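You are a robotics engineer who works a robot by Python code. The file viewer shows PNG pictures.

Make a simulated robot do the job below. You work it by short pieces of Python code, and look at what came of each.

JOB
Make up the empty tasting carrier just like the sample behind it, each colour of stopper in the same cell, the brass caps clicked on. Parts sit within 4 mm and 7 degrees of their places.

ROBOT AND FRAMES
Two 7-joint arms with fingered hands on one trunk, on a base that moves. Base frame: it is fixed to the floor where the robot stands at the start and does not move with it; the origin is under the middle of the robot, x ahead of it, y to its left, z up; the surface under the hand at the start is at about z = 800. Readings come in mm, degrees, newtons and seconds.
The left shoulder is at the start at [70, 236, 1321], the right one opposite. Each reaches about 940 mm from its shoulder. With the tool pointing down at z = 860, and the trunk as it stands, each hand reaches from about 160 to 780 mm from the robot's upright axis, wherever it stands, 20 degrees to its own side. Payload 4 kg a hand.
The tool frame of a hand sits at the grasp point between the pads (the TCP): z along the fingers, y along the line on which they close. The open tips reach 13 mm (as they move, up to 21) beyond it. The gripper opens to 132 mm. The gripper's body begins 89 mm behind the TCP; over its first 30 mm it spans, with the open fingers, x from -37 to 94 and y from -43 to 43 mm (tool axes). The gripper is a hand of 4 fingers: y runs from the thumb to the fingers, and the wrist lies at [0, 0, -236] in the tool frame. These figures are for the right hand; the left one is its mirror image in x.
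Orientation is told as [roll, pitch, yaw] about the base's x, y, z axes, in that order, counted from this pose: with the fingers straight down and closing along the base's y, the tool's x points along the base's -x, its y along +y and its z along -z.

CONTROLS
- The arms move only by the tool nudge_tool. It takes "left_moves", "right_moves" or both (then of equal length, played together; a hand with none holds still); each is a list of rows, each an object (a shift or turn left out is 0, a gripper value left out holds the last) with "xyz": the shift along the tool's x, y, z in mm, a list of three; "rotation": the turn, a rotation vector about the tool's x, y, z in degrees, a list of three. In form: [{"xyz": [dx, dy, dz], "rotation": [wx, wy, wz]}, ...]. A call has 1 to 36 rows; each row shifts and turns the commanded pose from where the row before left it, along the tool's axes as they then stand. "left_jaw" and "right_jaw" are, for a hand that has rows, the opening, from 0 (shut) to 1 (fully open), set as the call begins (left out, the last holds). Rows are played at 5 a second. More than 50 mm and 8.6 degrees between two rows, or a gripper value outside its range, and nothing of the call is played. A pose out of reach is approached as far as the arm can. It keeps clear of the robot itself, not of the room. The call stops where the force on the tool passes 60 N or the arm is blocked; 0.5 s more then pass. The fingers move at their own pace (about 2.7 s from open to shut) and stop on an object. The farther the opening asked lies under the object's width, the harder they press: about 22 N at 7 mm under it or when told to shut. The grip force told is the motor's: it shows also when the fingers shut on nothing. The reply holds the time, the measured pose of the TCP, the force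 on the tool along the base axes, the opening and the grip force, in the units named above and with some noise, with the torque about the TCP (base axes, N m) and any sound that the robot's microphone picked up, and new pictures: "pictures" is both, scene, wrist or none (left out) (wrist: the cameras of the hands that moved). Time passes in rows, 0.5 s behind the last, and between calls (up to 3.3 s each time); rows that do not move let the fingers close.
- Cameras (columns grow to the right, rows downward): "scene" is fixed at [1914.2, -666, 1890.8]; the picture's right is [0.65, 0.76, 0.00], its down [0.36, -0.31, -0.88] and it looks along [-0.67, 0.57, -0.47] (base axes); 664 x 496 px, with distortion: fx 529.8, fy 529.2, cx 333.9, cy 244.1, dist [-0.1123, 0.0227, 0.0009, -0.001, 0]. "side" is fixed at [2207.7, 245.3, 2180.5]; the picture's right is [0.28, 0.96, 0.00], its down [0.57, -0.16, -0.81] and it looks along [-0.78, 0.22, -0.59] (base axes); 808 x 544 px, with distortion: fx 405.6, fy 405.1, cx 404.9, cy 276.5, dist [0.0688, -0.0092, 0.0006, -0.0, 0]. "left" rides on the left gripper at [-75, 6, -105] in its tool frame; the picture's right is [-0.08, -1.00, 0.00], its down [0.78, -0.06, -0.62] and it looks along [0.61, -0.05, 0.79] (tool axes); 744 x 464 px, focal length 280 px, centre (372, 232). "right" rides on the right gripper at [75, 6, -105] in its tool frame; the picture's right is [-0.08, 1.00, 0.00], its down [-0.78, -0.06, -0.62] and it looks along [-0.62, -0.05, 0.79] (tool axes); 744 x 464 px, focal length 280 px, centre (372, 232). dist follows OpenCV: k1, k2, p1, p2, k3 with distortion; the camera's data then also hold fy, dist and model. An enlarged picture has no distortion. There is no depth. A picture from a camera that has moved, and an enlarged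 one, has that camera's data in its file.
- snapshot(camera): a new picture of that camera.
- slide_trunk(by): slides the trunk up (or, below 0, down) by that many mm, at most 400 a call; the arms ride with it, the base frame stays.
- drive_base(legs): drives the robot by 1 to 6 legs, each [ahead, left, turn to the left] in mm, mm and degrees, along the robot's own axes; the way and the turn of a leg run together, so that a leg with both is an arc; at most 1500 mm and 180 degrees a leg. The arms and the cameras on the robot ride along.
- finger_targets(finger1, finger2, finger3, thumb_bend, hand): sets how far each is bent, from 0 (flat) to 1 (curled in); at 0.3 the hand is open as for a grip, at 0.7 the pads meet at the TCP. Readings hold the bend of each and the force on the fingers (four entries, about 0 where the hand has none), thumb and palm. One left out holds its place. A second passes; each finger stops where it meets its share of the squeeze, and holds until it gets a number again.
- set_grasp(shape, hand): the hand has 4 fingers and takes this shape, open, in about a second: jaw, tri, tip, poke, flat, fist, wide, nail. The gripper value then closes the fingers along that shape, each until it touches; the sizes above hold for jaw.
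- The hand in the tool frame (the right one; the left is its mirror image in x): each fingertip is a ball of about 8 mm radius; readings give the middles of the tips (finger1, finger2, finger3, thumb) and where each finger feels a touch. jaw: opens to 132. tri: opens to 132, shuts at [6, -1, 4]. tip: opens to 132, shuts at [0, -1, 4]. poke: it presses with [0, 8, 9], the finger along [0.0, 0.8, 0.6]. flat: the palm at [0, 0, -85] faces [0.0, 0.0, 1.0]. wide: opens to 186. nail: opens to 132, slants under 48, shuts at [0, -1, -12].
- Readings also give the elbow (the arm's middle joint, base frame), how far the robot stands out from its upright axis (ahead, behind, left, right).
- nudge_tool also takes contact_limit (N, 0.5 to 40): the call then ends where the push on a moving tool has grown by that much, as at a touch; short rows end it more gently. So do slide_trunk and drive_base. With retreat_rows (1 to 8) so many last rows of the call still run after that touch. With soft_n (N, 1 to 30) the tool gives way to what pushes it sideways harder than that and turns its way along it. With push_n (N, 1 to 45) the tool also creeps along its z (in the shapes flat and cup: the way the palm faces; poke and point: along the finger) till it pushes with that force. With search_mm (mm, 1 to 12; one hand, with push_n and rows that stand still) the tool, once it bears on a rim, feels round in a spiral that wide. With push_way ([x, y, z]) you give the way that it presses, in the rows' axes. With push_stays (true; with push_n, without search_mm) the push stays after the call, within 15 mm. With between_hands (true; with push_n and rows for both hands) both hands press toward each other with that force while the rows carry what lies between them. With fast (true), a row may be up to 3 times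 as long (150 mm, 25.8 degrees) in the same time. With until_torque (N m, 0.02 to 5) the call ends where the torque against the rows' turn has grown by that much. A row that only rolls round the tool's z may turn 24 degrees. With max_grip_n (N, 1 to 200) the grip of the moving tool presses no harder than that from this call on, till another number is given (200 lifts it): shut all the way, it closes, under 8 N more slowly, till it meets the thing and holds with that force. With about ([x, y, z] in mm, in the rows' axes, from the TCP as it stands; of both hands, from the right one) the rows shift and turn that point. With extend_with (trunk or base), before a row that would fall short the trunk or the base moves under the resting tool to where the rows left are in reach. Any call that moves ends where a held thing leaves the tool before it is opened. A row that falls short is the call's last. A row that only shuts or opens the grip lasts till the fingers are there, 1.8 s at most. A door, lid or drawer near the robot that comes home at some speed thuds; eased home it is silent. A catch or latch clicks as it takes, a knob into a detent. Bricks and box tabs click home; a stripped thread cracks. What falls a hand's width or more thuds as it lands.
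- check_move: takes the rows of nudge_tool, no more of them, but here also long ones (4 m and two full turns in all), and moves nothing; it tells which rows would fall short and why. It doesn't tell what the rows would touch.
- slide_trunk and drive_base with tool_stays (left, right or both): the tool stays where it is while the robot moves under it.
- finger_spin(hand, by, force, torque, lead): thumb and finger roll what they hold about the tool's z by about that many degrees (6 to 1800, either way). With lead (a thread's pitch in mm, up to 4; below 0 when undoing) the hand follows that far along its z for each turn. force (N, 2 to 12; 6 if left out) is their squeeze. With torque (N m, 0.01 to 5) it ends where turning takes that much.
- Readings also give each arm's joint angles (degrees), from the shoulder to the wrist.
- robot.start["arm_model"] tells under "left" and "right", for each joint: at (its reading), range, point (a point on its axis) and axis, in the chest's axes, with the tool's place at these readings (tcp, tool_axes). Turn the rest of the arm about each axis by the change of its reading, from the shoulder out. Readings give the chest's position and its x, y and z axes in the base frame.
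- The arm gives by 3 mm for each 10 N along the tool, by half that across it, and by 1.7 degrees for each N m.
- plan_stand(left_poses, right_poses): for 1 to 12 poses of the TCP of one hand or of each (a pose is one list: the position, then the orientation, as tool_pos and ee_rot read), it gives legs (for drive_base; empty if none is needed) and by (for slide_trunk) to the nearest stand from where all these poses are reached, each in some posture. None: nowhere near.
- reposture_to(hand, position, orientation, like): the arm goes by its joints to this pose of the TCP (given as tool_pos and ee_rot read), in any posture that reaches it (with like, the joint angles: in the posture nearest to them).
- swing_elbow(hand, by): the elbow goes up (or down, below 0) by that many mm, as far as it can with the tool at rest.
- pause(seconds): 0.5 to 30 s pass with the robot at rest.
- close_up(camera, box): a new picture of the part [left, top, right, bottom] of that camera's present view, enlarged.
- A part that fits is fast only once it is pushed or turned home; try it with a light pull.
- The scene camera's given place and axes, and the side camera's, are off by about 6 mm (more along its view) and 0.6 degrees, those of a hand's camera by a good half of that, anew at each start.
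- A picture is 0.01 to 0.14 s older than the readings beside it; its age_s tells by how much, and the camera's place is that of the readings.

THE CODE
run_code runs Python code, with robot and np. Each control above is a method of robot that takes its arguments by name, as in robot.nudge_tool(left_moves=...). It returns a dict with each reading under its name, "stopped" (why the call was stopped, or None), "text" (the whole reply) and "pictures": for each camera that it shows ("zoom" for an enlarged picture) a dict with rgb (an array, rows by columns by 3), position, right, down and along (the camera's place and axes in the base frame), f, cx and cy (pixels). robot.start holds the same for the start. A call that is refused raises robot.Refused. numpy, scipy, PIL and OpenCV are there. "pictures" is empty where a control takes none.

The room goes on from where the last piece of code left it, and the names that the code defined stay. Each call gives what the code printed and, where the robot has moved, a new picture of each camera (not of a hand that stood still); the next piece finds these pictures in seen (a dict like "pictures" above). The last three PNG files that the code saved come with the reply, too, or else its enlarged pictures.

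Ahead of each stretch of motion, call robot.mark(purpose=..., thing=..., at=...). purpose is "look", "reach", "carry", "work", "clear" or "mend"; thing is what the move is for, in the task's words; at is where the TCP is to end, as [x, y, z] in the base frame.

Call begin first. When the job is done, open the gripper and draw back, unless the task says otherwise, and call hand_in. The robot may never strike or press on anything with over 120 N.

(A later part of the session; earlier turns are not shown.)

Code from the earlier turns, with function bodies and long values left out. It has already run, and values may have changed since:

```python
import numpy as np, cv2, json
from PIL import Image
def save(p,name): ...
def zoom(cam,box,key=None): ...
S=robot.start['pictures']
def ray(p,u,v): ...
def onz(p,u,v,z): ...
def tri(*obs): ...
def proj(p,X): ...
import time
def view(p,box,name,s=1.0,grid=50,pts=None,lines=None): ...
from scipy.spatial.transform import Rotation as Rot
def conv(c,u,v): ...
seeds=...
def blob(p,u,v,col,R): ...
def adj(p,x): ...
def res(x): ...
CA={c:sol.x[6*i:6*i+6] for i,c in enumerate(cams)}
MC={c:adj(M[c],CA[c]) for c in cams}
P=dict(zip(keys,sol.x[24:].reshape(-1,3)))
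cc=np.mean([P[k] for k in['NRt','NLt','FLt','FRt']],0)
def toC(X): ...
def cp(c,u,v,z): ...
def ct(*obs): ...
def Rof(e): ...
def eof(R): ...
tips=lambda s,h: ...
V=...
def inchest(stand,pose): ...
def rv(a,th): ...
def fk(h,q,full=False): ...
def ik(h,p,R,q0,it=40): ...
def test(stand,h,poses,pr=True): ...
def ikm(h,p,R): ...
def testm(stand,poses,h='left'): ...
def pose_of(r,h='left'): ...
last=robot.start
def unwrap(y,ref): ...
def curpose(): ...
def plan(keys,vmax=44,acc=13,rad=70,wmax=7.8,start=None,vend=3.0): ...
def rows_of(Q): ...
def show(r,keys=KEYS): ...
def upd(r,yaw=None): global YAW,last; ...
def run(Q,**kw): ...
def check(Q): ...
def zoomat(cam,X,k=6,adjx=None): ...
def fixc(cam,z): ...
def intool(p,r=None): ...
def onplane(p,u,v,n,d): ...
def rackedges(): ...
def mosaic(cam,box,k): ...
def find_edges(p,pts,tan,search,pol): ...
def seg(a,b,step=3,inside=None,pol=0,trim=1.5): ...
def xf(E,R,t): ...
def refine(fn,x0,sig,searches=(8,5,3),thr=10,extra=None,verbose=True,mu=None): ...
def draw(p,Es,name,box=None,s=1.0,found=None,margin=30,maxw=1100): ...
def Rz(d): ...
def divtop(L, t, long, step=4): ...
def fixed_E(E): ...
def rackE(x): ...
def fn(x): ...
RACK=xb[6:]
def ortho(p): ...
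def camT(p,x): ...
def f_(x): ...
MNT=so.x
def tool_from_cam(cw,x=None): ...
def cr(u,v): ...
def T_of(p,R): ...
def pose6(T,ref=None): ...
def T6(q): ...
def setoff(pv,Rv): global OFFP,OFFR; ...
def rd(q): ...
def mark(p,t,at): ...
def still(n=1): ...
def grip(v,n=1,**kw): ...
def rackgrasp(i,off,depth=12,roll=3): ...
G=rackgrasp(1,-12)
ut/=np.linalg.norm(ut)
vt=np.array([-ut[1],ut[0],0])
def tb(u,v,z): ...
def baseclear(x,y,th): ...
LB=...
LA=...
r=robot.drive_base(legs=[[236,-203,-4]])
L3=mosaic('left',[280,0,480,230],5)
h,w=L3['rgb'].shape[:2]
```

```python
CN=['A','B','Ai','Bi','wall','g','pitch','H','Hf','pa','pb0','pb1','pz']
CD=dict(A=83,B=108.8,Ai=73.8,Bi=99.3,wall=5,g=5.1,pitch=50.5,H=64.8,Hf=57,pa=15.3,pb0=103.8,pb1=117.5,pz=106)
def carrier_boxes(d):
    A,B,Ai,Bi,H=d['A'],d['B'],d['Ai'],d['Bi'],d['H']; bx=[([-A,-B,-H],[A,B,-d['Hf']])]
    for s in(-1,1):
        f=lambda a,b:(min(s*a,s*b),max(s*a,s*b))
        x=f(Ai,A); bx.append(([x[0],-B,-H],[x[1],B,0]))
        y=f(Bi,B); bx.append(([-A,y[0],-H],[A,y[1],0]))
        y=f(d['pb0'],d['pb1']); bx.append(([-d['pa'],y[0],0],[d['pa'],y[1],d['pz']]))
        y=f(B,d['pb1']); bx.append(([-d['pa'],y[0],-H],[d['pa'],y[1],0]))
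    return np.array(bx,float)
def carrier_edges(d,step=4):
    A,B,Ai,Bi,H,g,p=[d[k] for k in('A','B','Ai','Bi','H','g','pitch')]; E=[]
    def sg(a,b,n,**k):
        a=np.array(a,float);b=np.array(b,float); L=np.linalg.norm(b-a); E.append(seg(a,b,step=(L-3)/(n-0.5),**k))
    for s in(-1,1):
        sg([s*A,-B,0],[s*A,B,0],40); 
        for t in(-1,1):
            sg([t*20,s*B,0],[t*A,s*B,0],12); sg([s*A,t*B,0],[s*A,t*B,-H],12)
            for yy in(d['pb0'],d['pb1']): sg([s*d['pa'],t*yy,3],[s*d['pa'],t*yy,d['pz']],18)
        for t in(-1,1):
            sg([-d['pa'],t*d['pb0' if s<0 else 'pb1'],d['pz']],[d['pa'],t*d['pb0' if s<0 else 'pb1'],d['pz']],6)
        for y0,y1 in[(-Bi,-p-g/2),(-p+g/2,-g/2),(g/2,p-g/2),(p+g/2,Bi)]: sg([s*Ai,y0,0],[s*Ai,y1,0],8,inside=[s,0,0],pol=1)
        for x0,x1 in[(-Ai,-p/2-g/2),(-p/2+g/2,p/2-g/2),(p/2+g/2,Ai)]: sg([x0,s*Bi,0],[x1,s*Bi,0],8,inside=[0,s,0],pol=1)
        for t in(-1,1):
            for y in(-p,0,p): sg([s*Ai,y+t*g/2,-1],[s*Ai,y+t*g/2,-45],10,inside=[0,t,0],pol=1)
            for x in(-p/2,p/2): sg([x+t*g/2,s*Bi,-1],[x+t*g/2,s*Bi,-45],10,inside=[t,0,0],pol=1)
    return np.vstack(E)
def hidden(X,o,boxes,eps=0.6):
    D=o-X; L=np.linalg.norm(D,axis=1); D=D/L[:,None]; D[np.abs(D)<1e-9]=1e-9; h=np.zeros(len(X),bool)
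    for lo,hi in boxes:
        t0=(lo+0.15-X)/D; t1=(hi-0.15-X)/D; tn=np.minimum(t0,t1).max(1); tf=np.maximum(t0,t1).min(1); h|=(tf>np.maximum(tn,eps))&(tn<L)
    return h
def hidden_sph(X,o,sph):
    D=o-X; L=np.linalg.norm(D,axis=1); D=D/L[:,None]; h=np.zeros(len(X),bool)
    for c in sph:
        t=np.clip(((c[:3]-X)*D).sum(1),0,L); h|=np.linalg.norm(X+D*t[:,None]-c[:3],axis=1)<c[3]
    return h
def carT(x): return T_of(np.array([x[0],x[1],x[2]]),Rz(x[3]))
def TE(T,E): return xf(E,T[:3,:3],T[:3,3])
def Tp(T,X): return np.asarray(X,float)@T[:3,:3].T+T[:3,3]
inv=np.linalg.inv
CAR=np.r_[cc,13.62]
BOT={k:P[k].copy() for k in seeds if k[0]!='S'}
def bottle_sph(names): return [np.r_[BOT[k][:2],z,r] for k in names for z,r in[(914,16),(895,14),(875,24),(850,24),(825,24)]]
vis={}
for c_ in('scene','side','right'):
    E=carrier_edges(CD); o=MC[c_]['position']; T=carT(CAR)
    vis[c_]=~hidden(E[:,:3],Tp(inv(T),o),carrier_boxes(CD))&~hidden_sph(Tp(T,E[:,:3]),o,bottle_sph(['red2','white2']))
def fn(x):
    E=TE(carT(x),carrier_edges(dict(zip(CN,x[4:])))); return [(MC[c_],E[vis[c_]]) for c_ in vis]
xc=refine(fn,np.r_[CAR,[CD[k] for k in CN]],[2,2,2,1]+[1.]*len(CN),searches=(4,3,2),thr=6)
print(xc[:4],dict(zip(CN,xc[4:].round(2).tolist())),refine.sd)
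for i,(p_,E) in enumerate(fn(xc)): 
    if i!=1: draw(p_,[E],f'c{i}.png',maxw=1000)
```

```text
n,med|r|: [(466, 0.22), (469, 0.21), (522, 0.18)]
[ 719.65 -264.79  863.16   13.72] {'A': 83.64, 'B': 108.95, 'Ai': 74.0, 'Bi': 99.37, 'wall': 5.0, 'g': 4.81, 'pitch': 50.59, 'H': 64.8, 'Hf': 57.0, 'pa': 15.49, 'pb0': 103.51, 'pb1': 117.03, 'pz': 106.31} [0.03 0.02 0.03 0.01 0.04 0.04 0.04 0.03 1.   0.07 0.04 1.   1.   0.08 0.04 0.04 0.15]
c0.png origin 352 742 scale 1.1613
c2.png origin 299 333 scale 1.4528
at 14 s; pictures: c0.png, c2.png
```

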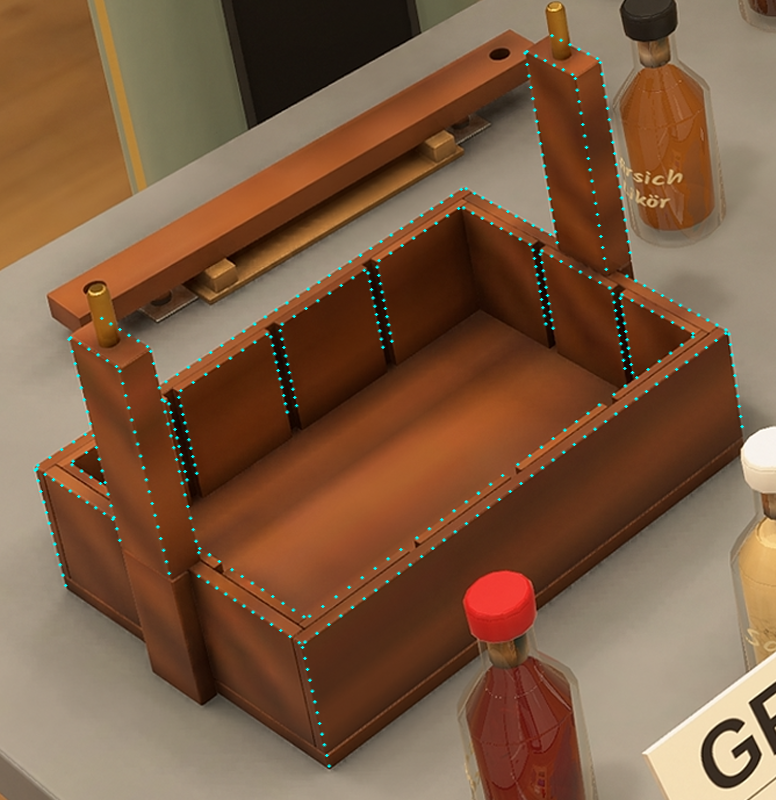

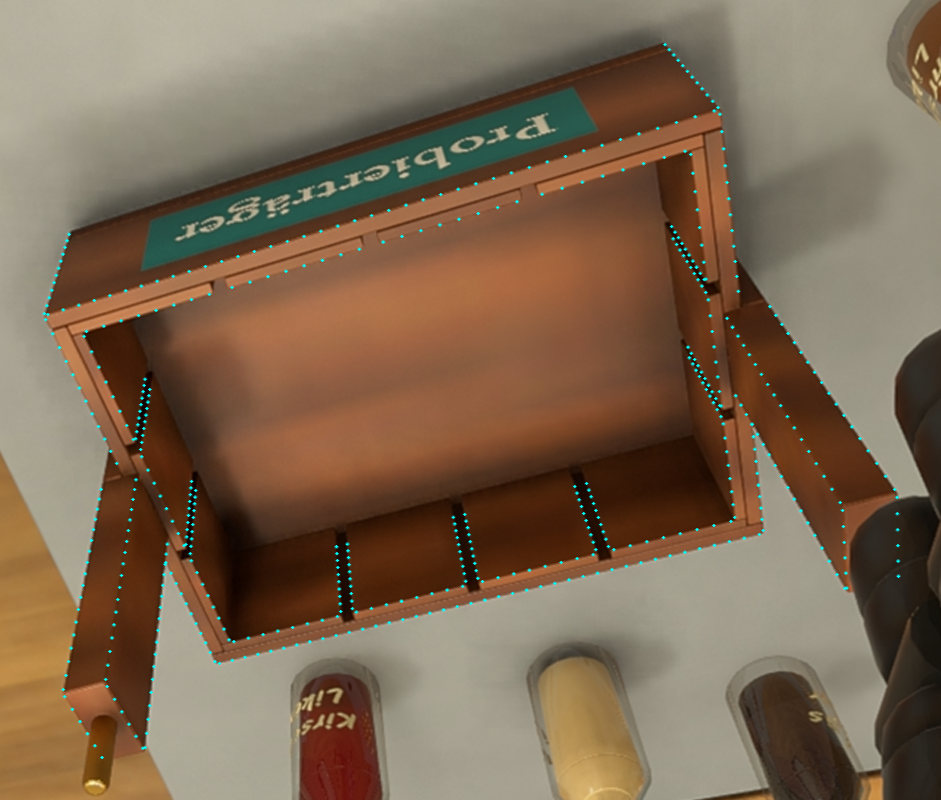

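```python
CAR=xc[:4].copy(); CD=dict(zip(CN,xc[4:])); PITCH=CD['pitch']
def hand_sph(bend):
    S_=[]
    def chain(x,base,Ls,ang,rs,sg):
        p=np.array(base,float); 
        for L,a,r0,r1 in zip(Ls,np.radians(ang),rs[:-1],rs[1:]):
            q=p+L*np.array([np.sin(a),np.cos(a)])
            for t in np.linspace(0,1,6): m=p+(q-p)*t; S_.append([x,sg*m[0],m[1],r0+(r1-r0)*t])
            p=q
    for x,b in zip((-23,0,23),bend[:3]):
        d=b-0.3; chain(x,(31,-88),(48.7,33.5,22.8),(34.9-58.3*d,19.5-121*d,10-148*d),(10,10,9,8.3),1)
    d=bend[3]-0.3; chain(0,(31,-88),(48.5,32.5,22),(31.8-39.4*d,25.2-180*d,12.6-114*d),(11.5,11.5,10.5,9.5),-1)
    for x in(-14,0,14):
        for y in(-20,0,20): S_.append([x,y,-110,25])
    for z in(-150,-180,-210,-240,-280): S_.append([0,0,z,45])
    for x in(-45,-60): S_.append([x,6,-112,10])
    S_.append([-80,6,-108,18]); S_.append([28,0,-98,12]); S_.append([28,0,-120,12])
    return np.array(S_,float)
DT=3.9; DH=56.0; LL,LS=204.8,154.4
def div_edges(long,H=None,L=None,step=3):
    H=DH if H is None else H; L=(LL if long else LS) if L is None else L; t=DT; E=[]; p=PITCH
    def sg(a,b,n,**k):
        a=np.array(a,float);b=np.array(b,float); l=np.linalg.norm(b-a); tr=k.pop('trim',1.5); E.append(seg(a,b,step=(l-2*tr)/(n-0.5),trim=tr,**k))
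    for s in(-1,1):
        if long:
            for a,b in[(-L/2,-p-5),(-p+5,-5),(5,p-5),(p+5,L/2)]: sg([s*t/2,a,0],[s*t/2,b,0],12,inside=[-s,0,0],pol=1)
            sg([s*t/2,-L/2,-H],[s*t/2,L/2,-H],50,inside=[0,0,1],pol=1)
        else:
            sg([s*t/2,-L/2,0],[s*t/2,L/2,0],40,inside=[-s,0,0],pol=1)
            for a,b in[(-L/2,-p/2-5),(-p/2+5,p/2-5),(p/2+5,L/2)]: sg([s*t/2,a,-H],[s*t/2,b,-H],14,inside=[0,0,1],pol=1)
        for e in(-1,1): sg([s*t/2,e*L/2,0],[s*t/2,e*L/2,-H],16,inside=[0,-e,0],pol=0)
        sg([-t/2,s*L/2,0],[t/2,s*L/2,0],3,inside=[0,-s,0],pol=1,trim=1)
    return np.vstack(E)
def div_box(long): L=LL if long else LS; return np.array([[[-DT/2,-L/2,-DH],[DT/2,L/2,0]]])
def dT(x): return T_of(np.array(x[:3],float),Rot.from_rotvec(np.radians(x[3:6])).as_matrix())
def camworld(p,Tt):
    c=camT(p,MNT); R=Tt[:3,:3]; q=dict(c); q['position']=Tp(Tt,c['position'])
    for k in('right','down','along'): q[k]=R@c[k]
    return q
def prep(p):
    p['flt']=cv2.GaussianBlur(p['rgb'].astype(np.float32),(0,0),0.8); return p
def Tread(): return T_of(*pose_of(last))
def Trecon():
    p0,R=pose_of(last); return T_of(p0-OFFP,OFFR.T@R)
# divider in tool, from the grasp
TD=inv(T6(G))@T_of(np.array([RACK[3],RACK[4],RACK[15]]),Rz(RACK[5]))
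print(TD.round(3))
p0,Rt=pose_of(last)
A_=prep(fixc('scene',zoomat('scene',p0+[0,0,-10],6))); B_=prep(fixc('side',zoomat('side',p0+[0,0,-10],6))); L4=prep(mosaic('left',[320,0,420,350],5))
Tt=Trecon(); Ew=TE(Tt@TD,div_edges(True))
im=[draw(A_,[Ew],None),draw(B_,[Ew],None)]
def stack(ims,name,ax=1):
    if ax==1: h=max(i.shape[0] for i in ims); out=np.hstack([np.pad(i,((0,h-i.shape[0]),(0,4),(0,0))) for i in ims])
    else: w=max(i.shape[1] for i in ims); out=np.vstack([np.pad(i,((0,4),(0,w-i.shape[1]),(0,0))) for i in ims])
    Image.fromarray(out).save(name)
stack(im,'a.png')
```

```text
[[ -0.    -1.     0.   -12.  ]
 [ -1.     0.     0.05   0.33]
 [ -0.05   0.    -1.    -7.68]
 [  0.     0.     0.     1.  ]]
at 14 s; pictures: a.png
```

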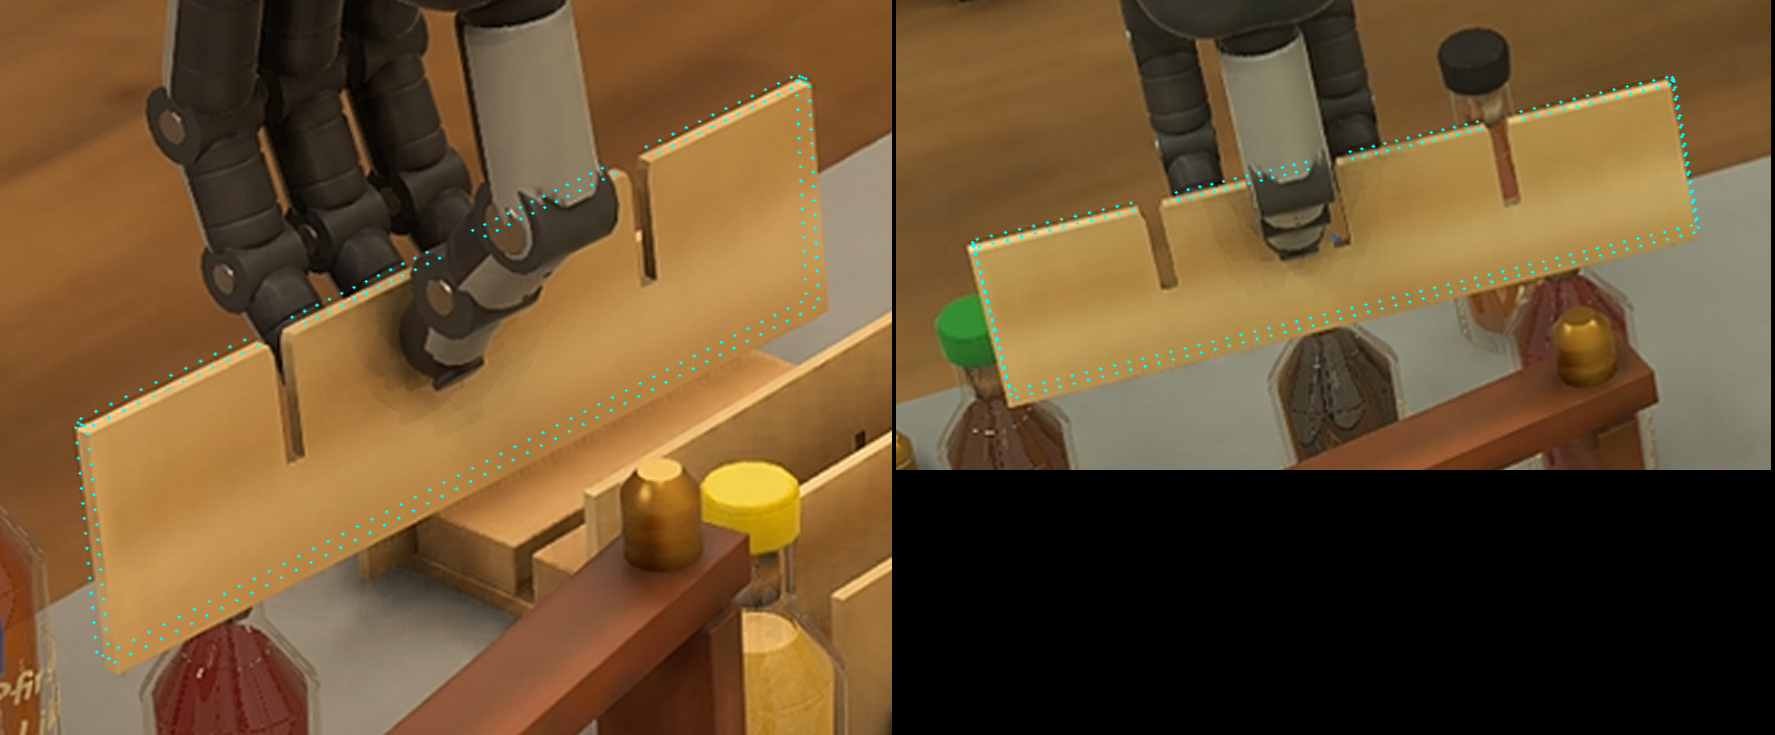

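```python
def tooldelta(Tt,x): return T_of(Tt[:3,3]+x[:3],Rot.from_rotvec(np.radians(x[3:6])).as_matrix()@Tt[:3,:3])
def visible(Eobj,Tobj,cam,Tt,boxes_list,extra_sph=()):
    X=Tp(Tobj,Eobj[:,:3]); o=np.array(cam['position']); v=np.ones(len(X),bool)
    for Tb,bx in boxes_list: v&=~hidden(Tp(inv(Tb),X),Tp(inv(Tb),o),bx)
    sp=hand_sph(last['left_bend']); sp=np.c_[Tp(Tt,sp[:,:3]),sp[:,3]+1.0]
    sp=sp[np.linalg.norm(sp[:,:3]-o,axis=1)>sp[:,3]+12]
    v&=~hidden_sph(X,o,list(sp)+list(extra_sph))
    q=proj(cam,X); h,w=cam['rgb'].shape[:2]; v&=(q[:,0]>6)&(q[:,1]>6)&(q[:,0]<w-6)&(q[:,1]<h-6)&((X-o)@cam['along']>20)
    return v
def fn_make(x):
    T1=tooldelta(Tt,x[6:12]); Td=T1@TD@dT(x[:6]); E=div_edges(True)
    return [visible(E,Td,c_,T1,[(Td,div_box(True))]) for c_ in(A_,B_,camworld(L4,T1))]
def fn(x):
    T1=tooldelta(Tt,x[6:12]); E=TE(T1@TD@dT(x[:6]),div_edges(True,x[12],x[13]))
    return [(c_,E[v]) for c_,v in zip((A_,B_,camworld(L4,T1)),V)]
x=np.r_[0,0,0,0,-1.5,0,np.zeros(6),56,204.8]; sig=[1,2,2,1,2,1,2,2,2,.3,.3,.3,1,.5]; mu=x.copy()
for se in[(8,6),(4,3,2)]:
    V=fn_make(x); x=refine(fn,x,sig,searches=se,mu=mu)
print(x,refine.sd)
F=fn(x); stack([draw(F[0][0],[F[0][1]],None,maxw=700),draw(F[2][0],[F[2][1]],None,maxw=1300)],'a.png')
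```

```text
n,med|r|: [(162, 0.14), (177, 0.07), (124, 0.18)]
n,med|r|: [(155, 0.09), (176, 0.08), (123, 0.17)]
[ -0.28  -1.06  -0.77   0.12  -2.89  -0.01   2.33  -0.29   0.8    0.02   0.14   0.02  55.54 204.92] [0.01 0.81 0.41 0.22 0.03 0.01 0.18 0.78 0.42 0.22 0.22 0.07 0.16 0.15]
at 14 s; pictures: a.png
```

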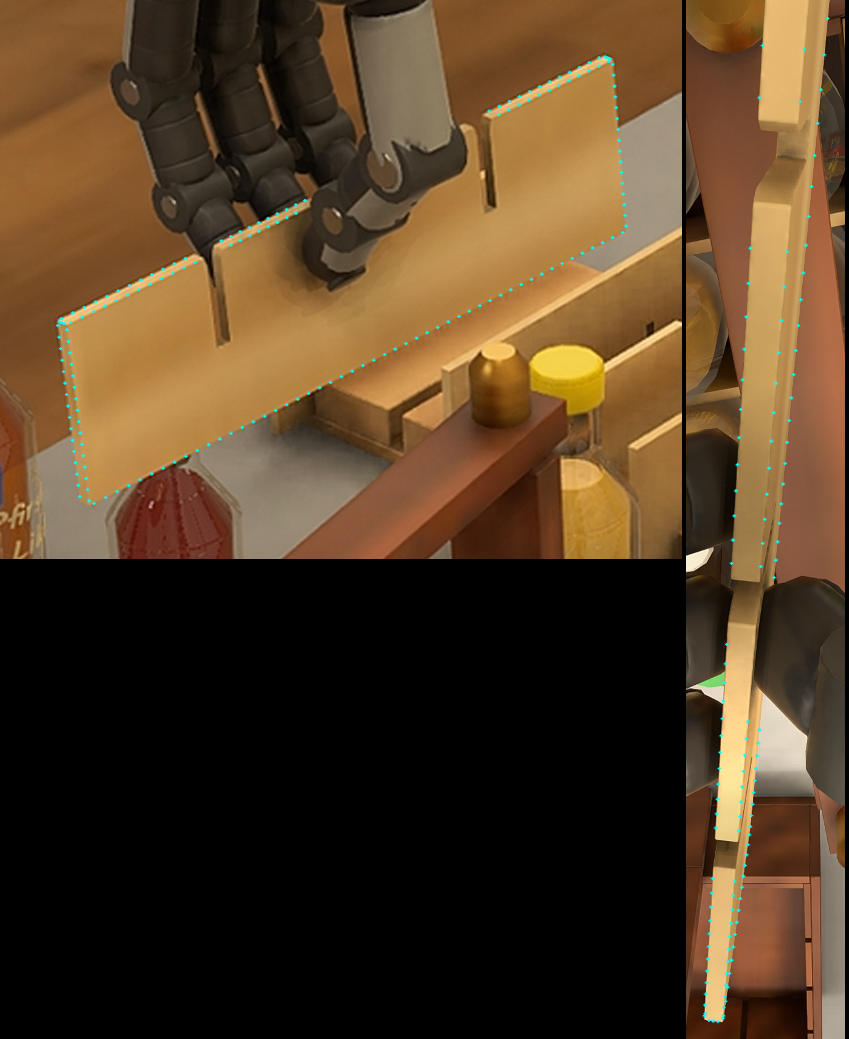

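```python
DH=55.6; LL=204.9
T1=tooldelta(Tt,x[6:12]); TD=TD@dT(x[:6]); setoff(T1[:3,3],T1[:3,:3])
def div_target(a,b,h,yaw=0,pitch=0):
    "divider pose with the middle of its bottom edge at (a,b,h) in the carrier frame; pitch>0 lowers its -y end"
    R=Rz(yaw)@Rot.from_euler('x',pitch,degrees=True).as_matrix()
    return carT(CAR)@T_of(np.array([a,b,h])+R@[0,0,DH],R)
def tool_for(Tobj,Tin,ref): return list(pose6(Tobj@inv(Tin),ref))
def scene_dist(X,skip=()):
    "distance of points to the obstacles"
    out={}
    def boxd(Xl,bx):
        d=np.full(len(Xl),1e9)
        for lo,hi in bx:
            q=np.maximum(lo-Xl,Xl-hi); d=np.minimum(d,np.linalg.norm(np.maximum(q,0),axis=1)+np.minimum(q.max(1),0))
        return d
    def cyl(c,r,z0,z1):
        q=np.stack([np.linalg.norm(X[:,:2]-c[:2],axis=1)-r,np.maximum(z0-X[:,2],X[:,2]-z1)],1); return np.linalg.norm(np.maximum(q,0),axis=1)+np.minimum(q.max(1),0)
    Xl=Tp(inv(carT(CAR)),X); bx=carrier_boxes(CD)
    out['carrier']=boxd(Xl,bx[[0,1,2,4,5,6,8]]); out['posts']=boxd(Xl,np.r_[bx[[3,7]],[[[-3.5,s*110.2-3.5,100],[3.5,s*110.2+3.5,132]] for s in(-1,1)]])
    Xs=Tp(inv(TSAM),X); out['sample']=boxd(Xs,np.array([[[-84,-118,-65],[84,118,68]],[[-16,-124,0],[16,124,122]],[[-10,-120,0],[10,-100,143]],[[-10,100,0],[10,120,143]]],float))
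    for k,c in BOT.items(): out[k]=np.minimum(np.minimum(cyl(c,13.2,c[2]-7.5,c[2]+7.5),cyl(c,22,c[2]-116,c[2]-40)),cyl(c,15,c[2]-40,c[2]-28))
    Xt=(X-P['tNR']*[1,1,0])@np.stack([ut,vt,[0,0,1]],1)
    out['table']=X[:,2]-798; out['poster']=boxd(Xt,np.array([[[598,-10,790],[800,460,900]],[[650,-10,790],[800,460,1065]]],float))
    out['rack']=boxd(Tp(inv(T_of(np.array([448.8,434,798]),Rz(10.68))),X),np.array([[[-105,-104,0],[105,104,62]]],float))
    out['handle']=boxd(Tp(inv(T_of(np.array([499.1,-208.3,798]),Rz(11))),X),np.array([[[-22,-127,0],[22,127,26]]],float))
    out['stand']=boxd(X,np.array([[[670,540,790],[790,740,900]]],float))
    return {k:v for k,v in out.items() if k not in skip}
TSAM=T_of(np.array([708.8,131.4,863]),Rz(20.7))
def clearance(Q,bend,held=None,skip=(),skiph=(),top=4):
    hs=hand_sph(bend); best={}
    Qd=np.stack([np.interp(np.arange(0,len(Q)-0.99,0.25),np.arange(len(Q)),c) for c in Q.T],1)
    for i,q in enumerate(Qd):
        T=T_of(q[:3]-OFFP,OFFR.T@Rof(q[3:]))
        for nm,s_,sk in(('hand',hs,skip),('held',held,tuple(skip)+tuple(skiph))):
            if s_ is None: continue
            for k,d in scene_dist(Tp(T,s_[:,:3]),sk).items():
                v=float((d-s_[:,3]).min())
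                if v<best.get((nm,k),(1e9,))[0]: best[(nm,k)]=(round(v,1),i/4)
    print('clear:',sorted(best.items(),key=lambda a:a[1])[:top])
def div_sph(long,Tin):
    L=LL if long else LS; X=np.array([[0,y,z] for y in np.linspace(-L/2+2,L/2-2,21) for z in(-2,-19,-36,-DH+2)]); return np.c_[Tp(Tin,X),np.full(len(X),2.)]
def reach(Q):
    x,y,th=last['robot x, y, heading']; ch=np.array(last['chest position']); Rc=np.array(last['chest axes']).T; q=np.array(last['left_joint angles']); out=[]
    for p_ in Q[1:]:
        q,e,mg=ik('left',Rc.T@(p_[:3]-ch),Rc.T@Rof(p_[3:]),q,it=14); out.append(int(mg) if e<1.5 else -int(e))
    print('joint margins',out)
H1=tool_for(div_target(PITCH/2,0,10.7,0,1.5),TD,103); print(np.round(H1,2))
Q=plan([rd([H1[0]-8,H1[1]+150,1075]),rd([H1[0],H1[1],1060]+H1[3:]),rd(H1)],rad=[60,50])
print(len(Q)); clearance(Q,last['left_bend'],div_sph(True,TD)); reach(Q)
```

```text
offset [-1.05 -2.03  0.89] [-0.15 -0.09 -0.18]
[ 746.99 -270.71  922.26    5.89   -1.38  103.74]
18
clear: [(('held', 'posts'), (7.9, 14.5)), (('held', 'carrier'), (8.1, 17.0)), (('held', 'sample'), (28.7, 2.25)), (('hand', 'posts'), (43.8, 17.0))]
joint margins [3, 5, 8, 11, 14, 16, 18, 20, 21, 22, 23, 23, 21, 21, 21, 20, 21]
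at 14 s; pictures: none, as the robot has not moved
```

```python
run(Q)
def box_of(cam,X,m=6):
    p=camworld(dict(S['left']),Trecon()) if cam=='left' else adj(S[cam],CA[cam])
    X=np.array(X); X=X[(X-p['position'])@p['along']>15]; q=proj(p,X); return np.r_[q.min(0)-m,q.max(0)+m]
def shots(X,kl=3,lbox=None):
    return dict(scene=prep(fixc('scene',mosaic('scene',box_of('scene',X),6))),side=prep(fixc('side',mosaic('side',box_of('side',X),6))),left=prep(mosaic('left',box_of('left',X) if lbox is None else lbox,kl)))
INS=[]   # dividers in the carrier: (T in carrier, long)
def occl(Tc): return [(Tc,carrier_boxes(CD))]+[(Tc@T,div_box(l)) for T,l in INS]
def car_all():
    E=[carrier_edges(CD)]+[TE(T,divtop(LL if l else LS,DT,l,3)) for T,l in INS]; return np.vstack(E)
def measure_div(long,pics=None,show_=True,first=(8,6),sigd=(.6,1.5,1.5,1,1.5,.6),name='a.png'):
    global TD,CAR,PICS
    Tt=Trecon(); Ec=car_all(); Ed=div_edges(long)
    if pics is None: pics=shots(np.vstack([Tp(carT(CAR),Ec[:,:3]),Tp(Tt@TD,Ed[:,:3])]),4)
    PICS=pics
    def parts(x):
        T1=tooldelta(Tt,x[6:12]); Td=T1@TD@dT(x[:6]); Tc=carT(CAR+[x[12],x[13],0,x[14]])
        return T1,Td,Tc,[adj(pics['scene'],np.r_[x[15:18],0,0,0]),adj(pics['side'],np.r_[x[18:21],0,0,0]),camworld(pics['left'],T1)]
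    def fn(x):
        T1,Td,Tc,C=parts(x); a,b=TE(Td,Ed),TE(Tc,Ec)
        return [(c_,np.vstack([a[v[0]],b[v[1]]])) for c_,v in zip(C,V)]
    x=np.zeros(21); sig=np.r_[sigd,[2,2,2,.4,.4,.4],[.5,.5,.3],[.1]*6]; bs=bottle_sph(list(BOT))
    for se in[first,(4,3,2)]:
        T1,Td,Tc,C=parts(x); oc=occl(Tc)+[(Td,div_box(long))]
        V=[(visible(Ed,Td,c_,T1,oc,bs),visible(Ec,Tc,c_,T1,oc,bs)) for c_ in C]
        x=refine(fn,x,sig,searches=se,mu=np.zeros(21),thr=7,verbose=se!=first)
    print('dDiv',x[:6],'dTool',x[6:12],'dCar',x[12:15])
    T1,Td,Tc,C=parts(x); F=fn(x)
    if show_: stack([draw(F[0][0],[F[0][1]],None,maxw=800),draw(F[2][0],[F[2][1]],None,maxw=1100)],name)
    TD=TD@dT(x[:6]); CAR=CAR+[x[12],x[13],0,x[14]]; setoff(T1[:3,3],T1[:3,:3])
    L=LL if long else LS; Tl=inv(Tc)@Td
    print('bottom ends',Tp(Tl,[[0,-L/2,-DH],[0,L/2,-DH]]).round(2).tolist(),'top ends',Tp(Tl,[[0,-L/2,0],[0,L/2,0]]).round(2).tolist())
    return Tl
t0=time.time(); Tl=measure_div(True,first=(12,8,6)); print(time.time()-t0, PITCH/2)
```

```text
t=18.2; stopped=None; tool_pos=[744.6, -274.3, 922.7]; ee_rot=[5.9, -1.2, 103.4]; contact_force=[-0.2, 0.5, 0.2]; torque=[0.0, -0.01, 0.02]; grip_width=0.0; grasp_force=22.1; fingertips=[[-23.2, 6.0, 5.0], [-0.2, 6.6, 4.6], [22.7, 7.2, 4.6], [0.6, -7.9, 2.9]]; finger forces=[6.6, 6.2, 6.8, 0.0, 19.5, 0.1]; joint angles=[99.2, -0.7, -120.3, 78.0, -62.1, 21.0, 7.6]; chest position=[231.7, -210.3, 1316.1]
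  >> left_touch: [[-23.1, 2.0, 4.5], [-0.1, 1.9, 4.6], [22.2, 0.9, 4.4], [0.5, -2.1, 4.0]] | left joints allow a turn about the tool's z of: [200.0, -170.0]
n,med|r|: [(526, 0.17), (518, 0.18), (331, 0.31)]
dDiv [ 0.03  1.92  0.62  0.09 -0.24  0.28] dTool [-2.46 -1.62 -1.42 -0.14 -0.18  0.05] dCar [ 0.12 -0.17 -0.04]
offset [ 1.41 -0.4   2.31] [-0.01  0.09 -0.23]
bottom ends [[21.52, -102.57, 6.95], [20.74, 102.26, 11.96]] top ends [[21.21, -103.94, 62.53], [20.44, 100.9, 67.55]]
30.51833748817444 25.29342113480401
at 18 s; pictures: scene, left, side, a.png
```

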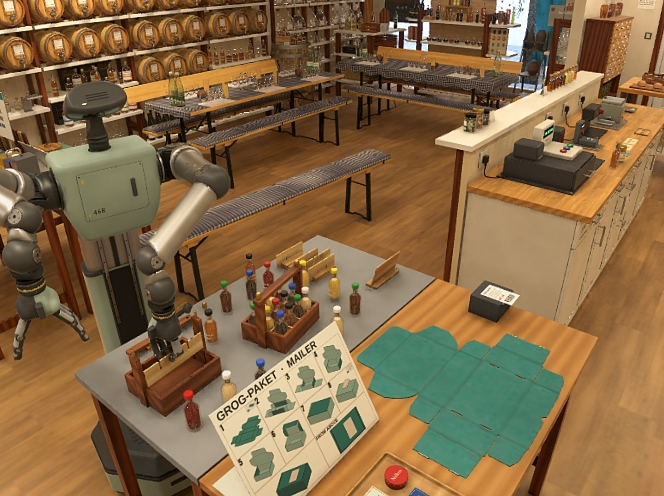

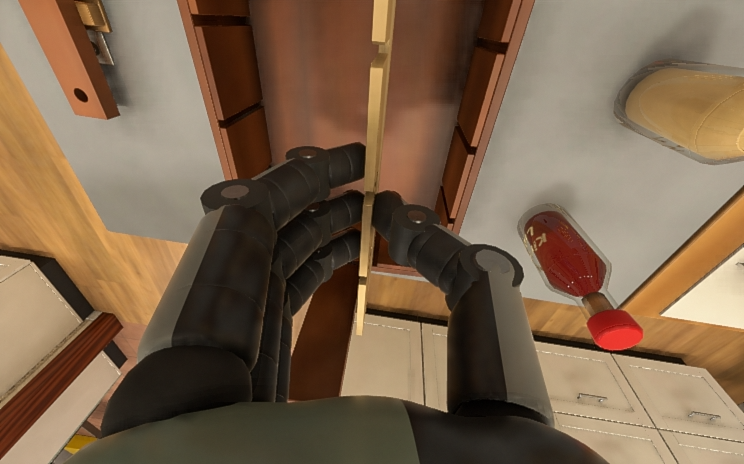

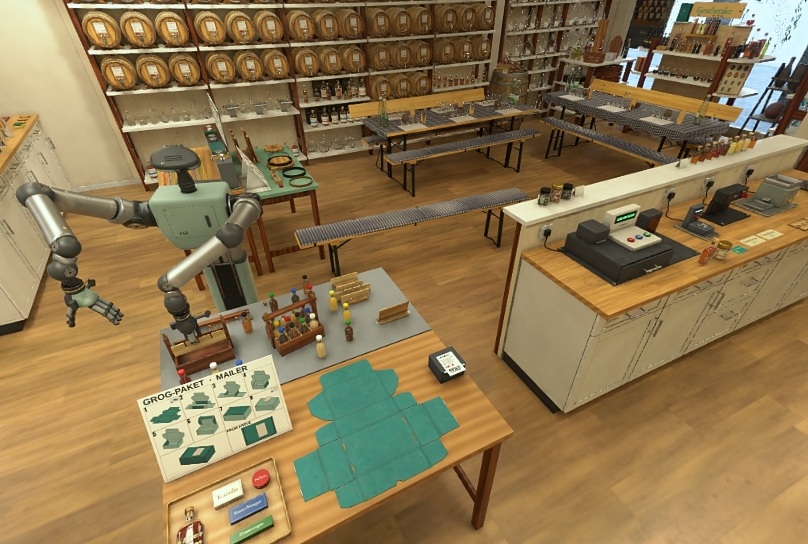

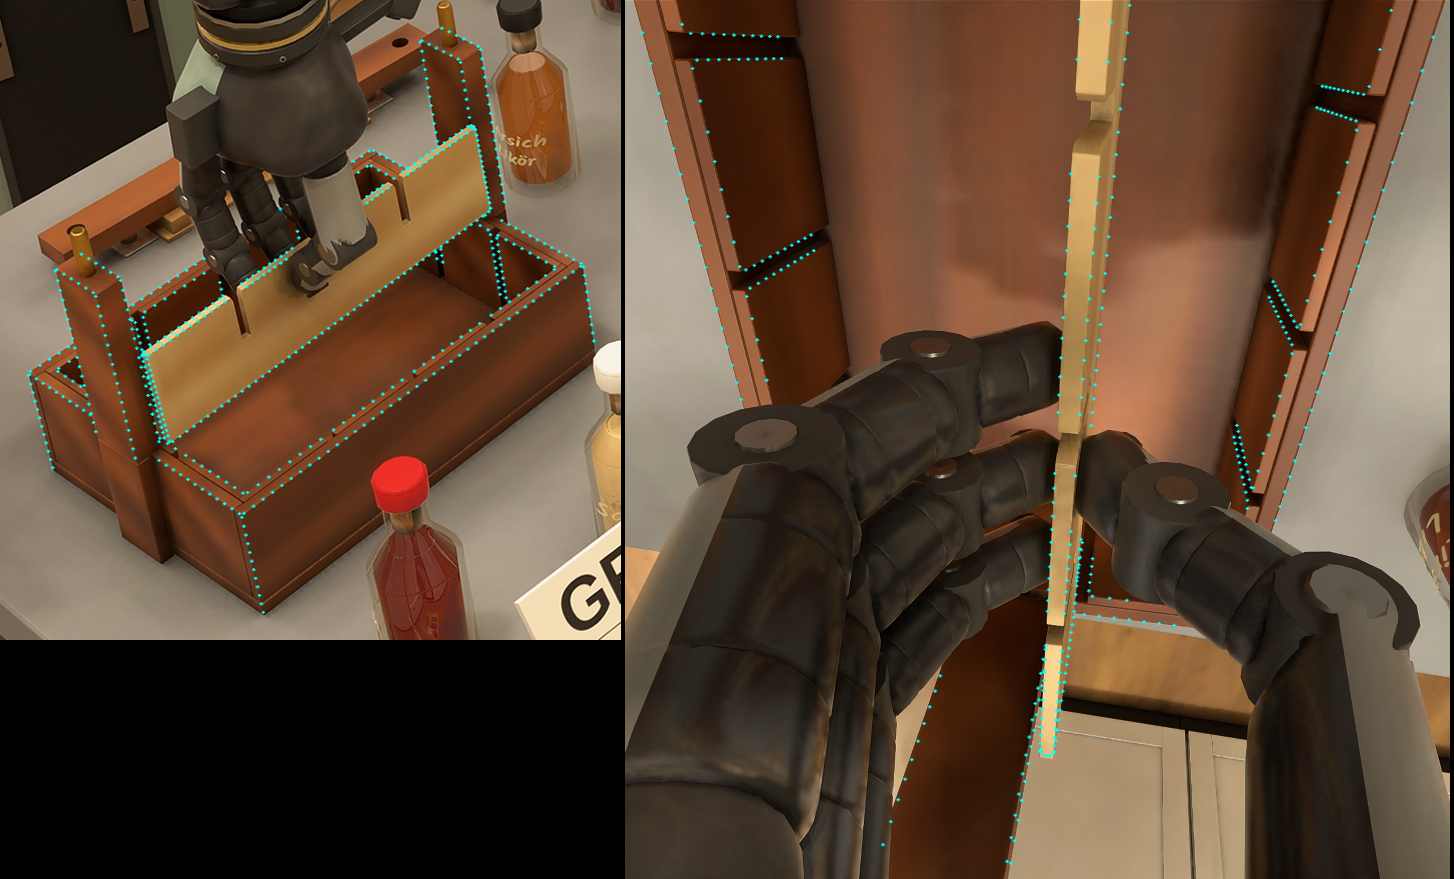

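```python
def steps(tgt,n,ease=True):
    c0=curpose(); t=np.linspace(0,1,n+1)
    if ease: t=0.5*t+0.5*(1-(1-t)**2)
    return c0+t[:,None]*(np.array(tgt)-c0)
H2=tool_for(div_target(PITCH/2,0.3,2+2.3,0,1.3),TD,103); print(np.round(rd(H2),2))
run(steps(rd(H2),3))
Tl=measure_div(True,first=(8,6),show_=False)
```

```text
[ 748.73 -272.74  917.57    6.22   -1.1   103.18]
t=19.1; stopped=None; tool_pos=[748.9, -271.3, 918.1]; ee_rot=[5.9, -1.3, 103.4]; contact_force=[0.7, 0.6, -0.4]; torque=[0.0, -0.03, -0.01]; grip_width=0.0; grasp_force=22.4; fingertips=[[-23.2, 6.0, 5.0], [-0.2, 6.6, 4.6], [22.7, 7.2, 4.6], [0.6, -7.9, 2.9]]; finger forces=[6.6, 6.2, 6.8, 0.1, 19.5, 0.0]; joint angles=[98.7, -0.8, -120.9, 76.9, -61.8, 21.1, 6.7]; chest position=[231.7, -210.2, 1316.1]
  >> left_touch: [[-22.7, 2.1, 3.9], [0.0, 2.2, 4.7], [22.9, 1.1, 3.8], [0.2, -1.8, 3.6]] | left joints allow a turn about the tool's z of: [200.0, -170.0]
n,med|r|: [(524, 0.19), (523, 0.2), (328, 0.3)]
dDiv [ 0.   -0.06 -0.   -0.03  0.    0.  ] dTool [ 0.1  -0.14  0.2  -0.08  0.01 -0.04] dCar [ 0.07 -0.06  0.01]
offset [ 1.31 -0.26  2.11] [ 0.07  0.07 -0.19]
bottom ends [[26.31, -100.84, 2.56], [25.71, 103.99, 7.55]] top ends [[26.04, -102.2, 58.14], [25.44, 102.64, 63.13]]
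at 19 s; pictures: scene, left, side, 168_zoom.png, 169_zoom.png, 170_zoom.png
```

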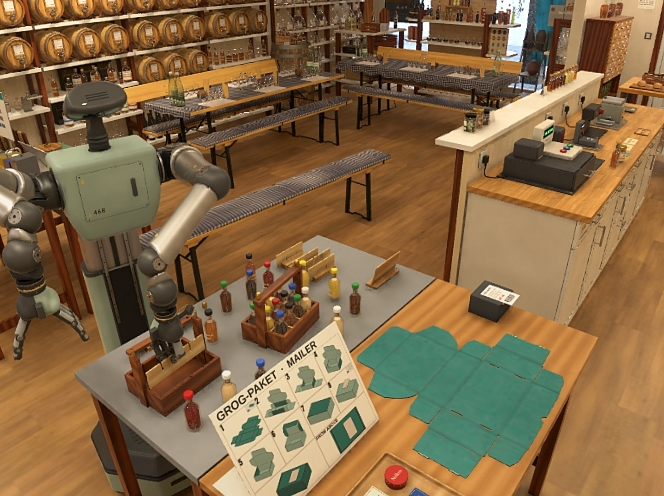

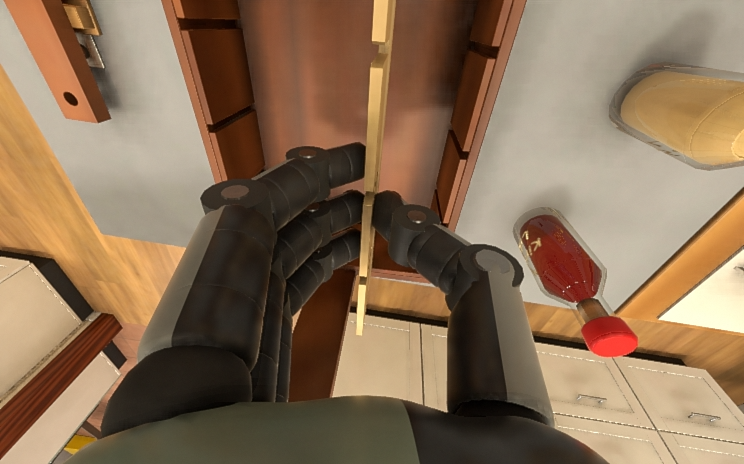

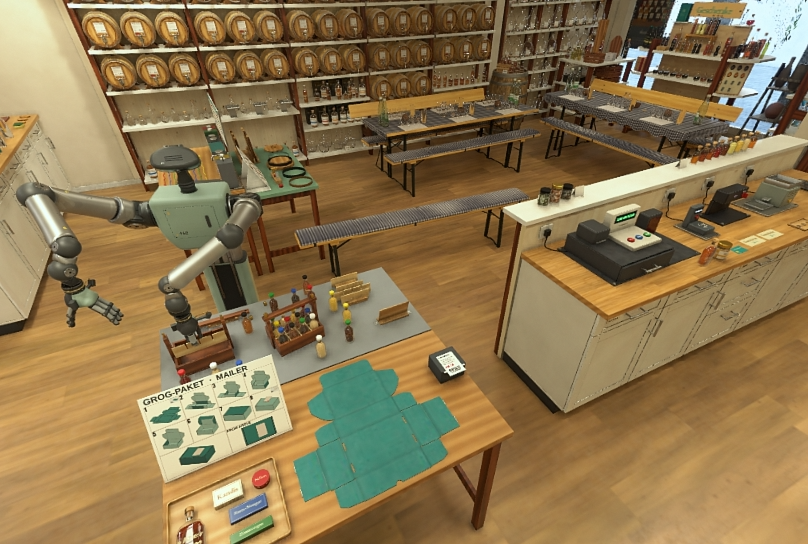

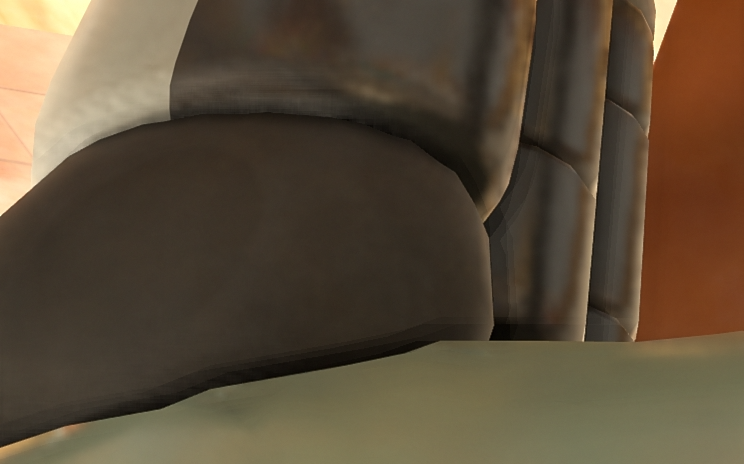

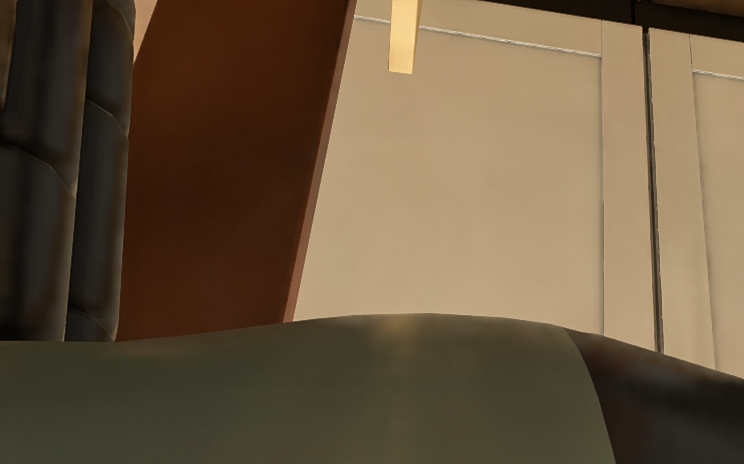

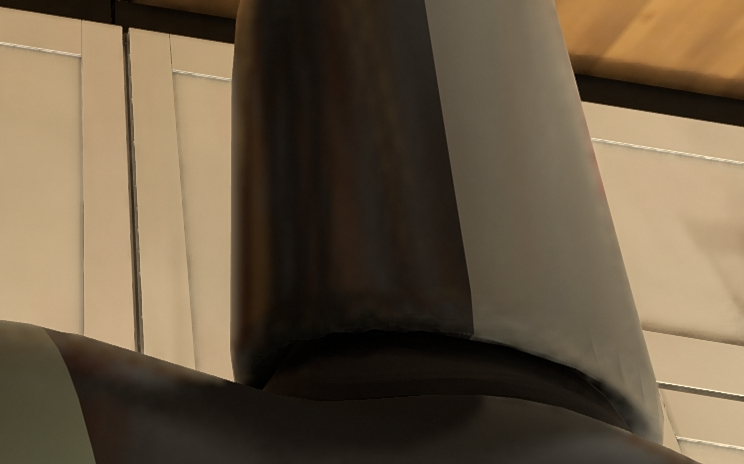

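```python
def blank(): Image.fromarray(np.zeros((8,8,3),np.uint8)).save('z.png')
def ends(long):
    L=LL if long else LS; Tl=inv(carT(CAR))@Trecon()@TD
    e=Tp(Tl,[[0,-L/2,-DH],[0,L/2,-DH],[0,-L/2,0],[0,L/2,0]]); print('   ends',e.round(2).tolist()); return e
SH=['t','stopped','left_tool_pos','left_ee_rot','left_contact_force','left_torque','left_grip_width','left_finger forces','left_joint angles']
def show(r,keys=None):
    print('; '.join(f"{k.replace('left_','')}={r[k]}" for k in (keys or SH) if k in r))
    known=set(robot.start.keys())|{'left_touch','right_mean force',"left joints allow a turn about the tool's z of"}
    ex=[l for l in r['text'].split('\n') if l.split(':')[0] not in known]
    if ex: print('  >>',' | '.join(ex))
def shift(dc,rot=(0,0,0),n=1,piv=None,**kw):
    "shift (and turn about piv) given in the carrier frame"
    Tc=carT(CAR); T=Trecon(); Rw=Tc[:3,:3]@Rot.from_rotvec(np.radians(rot)).as_matrix()@Tc[:3,:3].T
    pv_=T[:3,3] if piv is None else Tp(Tc,piv)
    T2=T_of(pv_+Rw@(T[:3,3]-pv_)+Tc[:3,:3]@np.array(dc,float),Rw@T[:3,:3])
    return run(steps(rd(pose6(T2)),n,ease=False),**kw)
shift([-0.8,-1.4,-1.4],rot=(0,0,-0.15),n=1); e=ends(True); blank()
```

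```text
t=19.6; stopped=None; tool_pos=[749.1, -273.2, 917.0]; ee_rot=[5.9, -1.2, 103.4]; contact_force=[-0.5, 0.1, -0.4]; torque=[0.02, -0.01, -0.01]; grip_width=0.0; finger forces=[6.6, 6.2, 6.8, 0.0, 19.5, 0.0]; joint angles=[98.6, -1.0, -120.9, 76.7, -61.8, 21.1, 6.8]
   ends [[26.06, -102.82, 1.62], [25.45, 102.02, 6.24], [25.78, -104.08, 57.2], [25.18, 100.77, 61.83]]
at 20 s; pictures: scene, side, z.png
```

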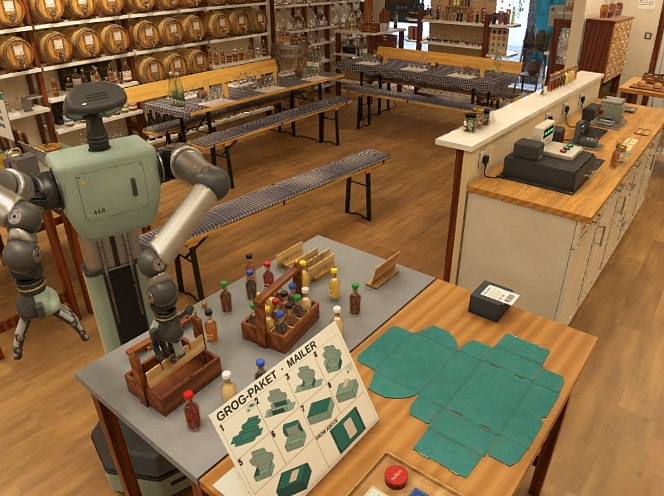

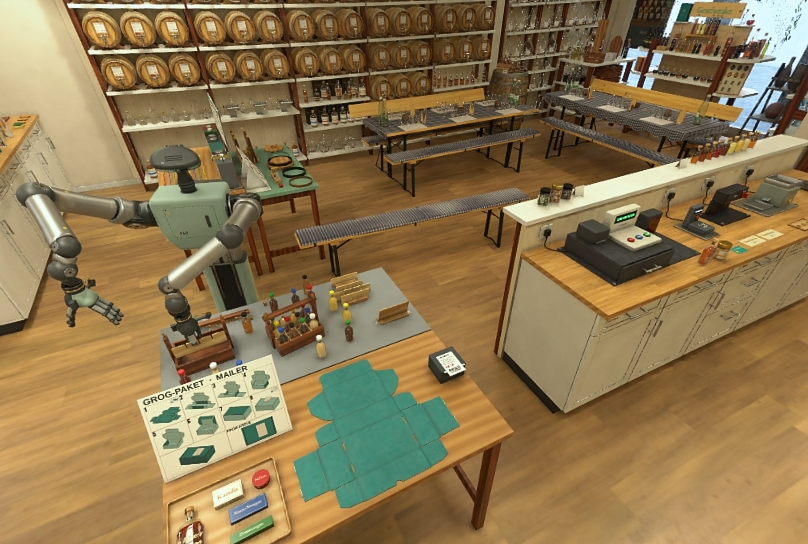

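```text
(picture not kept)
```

```python
shift([-0.6,0.2,-0.7],rot=(0,0,-0.1),n=1); e=ends(True)
Tl=measure_div(True,first=(5,4),show_=False)
def look(X,name='a.png',k=6,cams=('scene','side'),half=22,E=None):
    ims=[]
    for x_ in np.atleast_2d(X):
        row=[]
        for c_ in cams:
            p=PICS[c_] if c_!='left' else camworld(PICS[c_],Trecon()); q=proj(p,x_)[0]; d=np.linalg.norm(x_-p['position']); hp=half*p['f']/d
            bx=[q[0]-hp,q[1]-hp,q[0]+hp,q[1]+hp]; s=300/(2*hp)
            im=draw(p,[np.zeros((1,10)) if E is None else E],None,box=bx,s=s); row.append(cv2.resize(im,(300,300)))
        ims.append(np.hstack(row))
    Image.fromarray(np.vstack(ims)).save(name)
look(Tp(carT(CAR),[[25.3,-101,0],[25.3,101,0]]),cams=('scene','side','left'),half=16)
```

```text
t=20.1; stopped=None; tool_pos=[748.8, -273.0, 917.0]; ee_rot=[6.0, -1.3, 103.0]; contact_force=[0.1, -0.8, -0.2]; torque=[-0.05, 0.01, -0.01]; grip_width=0.0; finger forces=[6.6, 6.2, 6.8, 0.0, 19.5, 0.1]; joint angles=[98.6, -1.1, -121.0, 76.7, -61.7, 21.2, 6.4]
   ends [[25.11, -102.47, 1.46], [25.94, 102.36, 6.45], [24.92, -103.83, 57.04], [25.75, 101.01, 62.03]]
n,med|r|: [(522, 0.2), (522, 0.2), (334, 0.32)]
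dDiv [ 0.02 -0.1   0.22 -0.02  0.01  0.  ] dTool [ 0.03  0.71 -0.34  0.03 -0.09  0.32] dCar [ 0.   -0.    0.01]
offset [ 1.28 -0.97  2.45] [ 0.04  0.17 -0.5 ]
bottom ends [[25.88, -101.91, 1.37], [25.59, 102.93, 6.31]] top ends [[25.61, -103.25, 56.95], [25.33, 101.59, 61.89]]
at 20 s; pictures: scene, side, a.png
```

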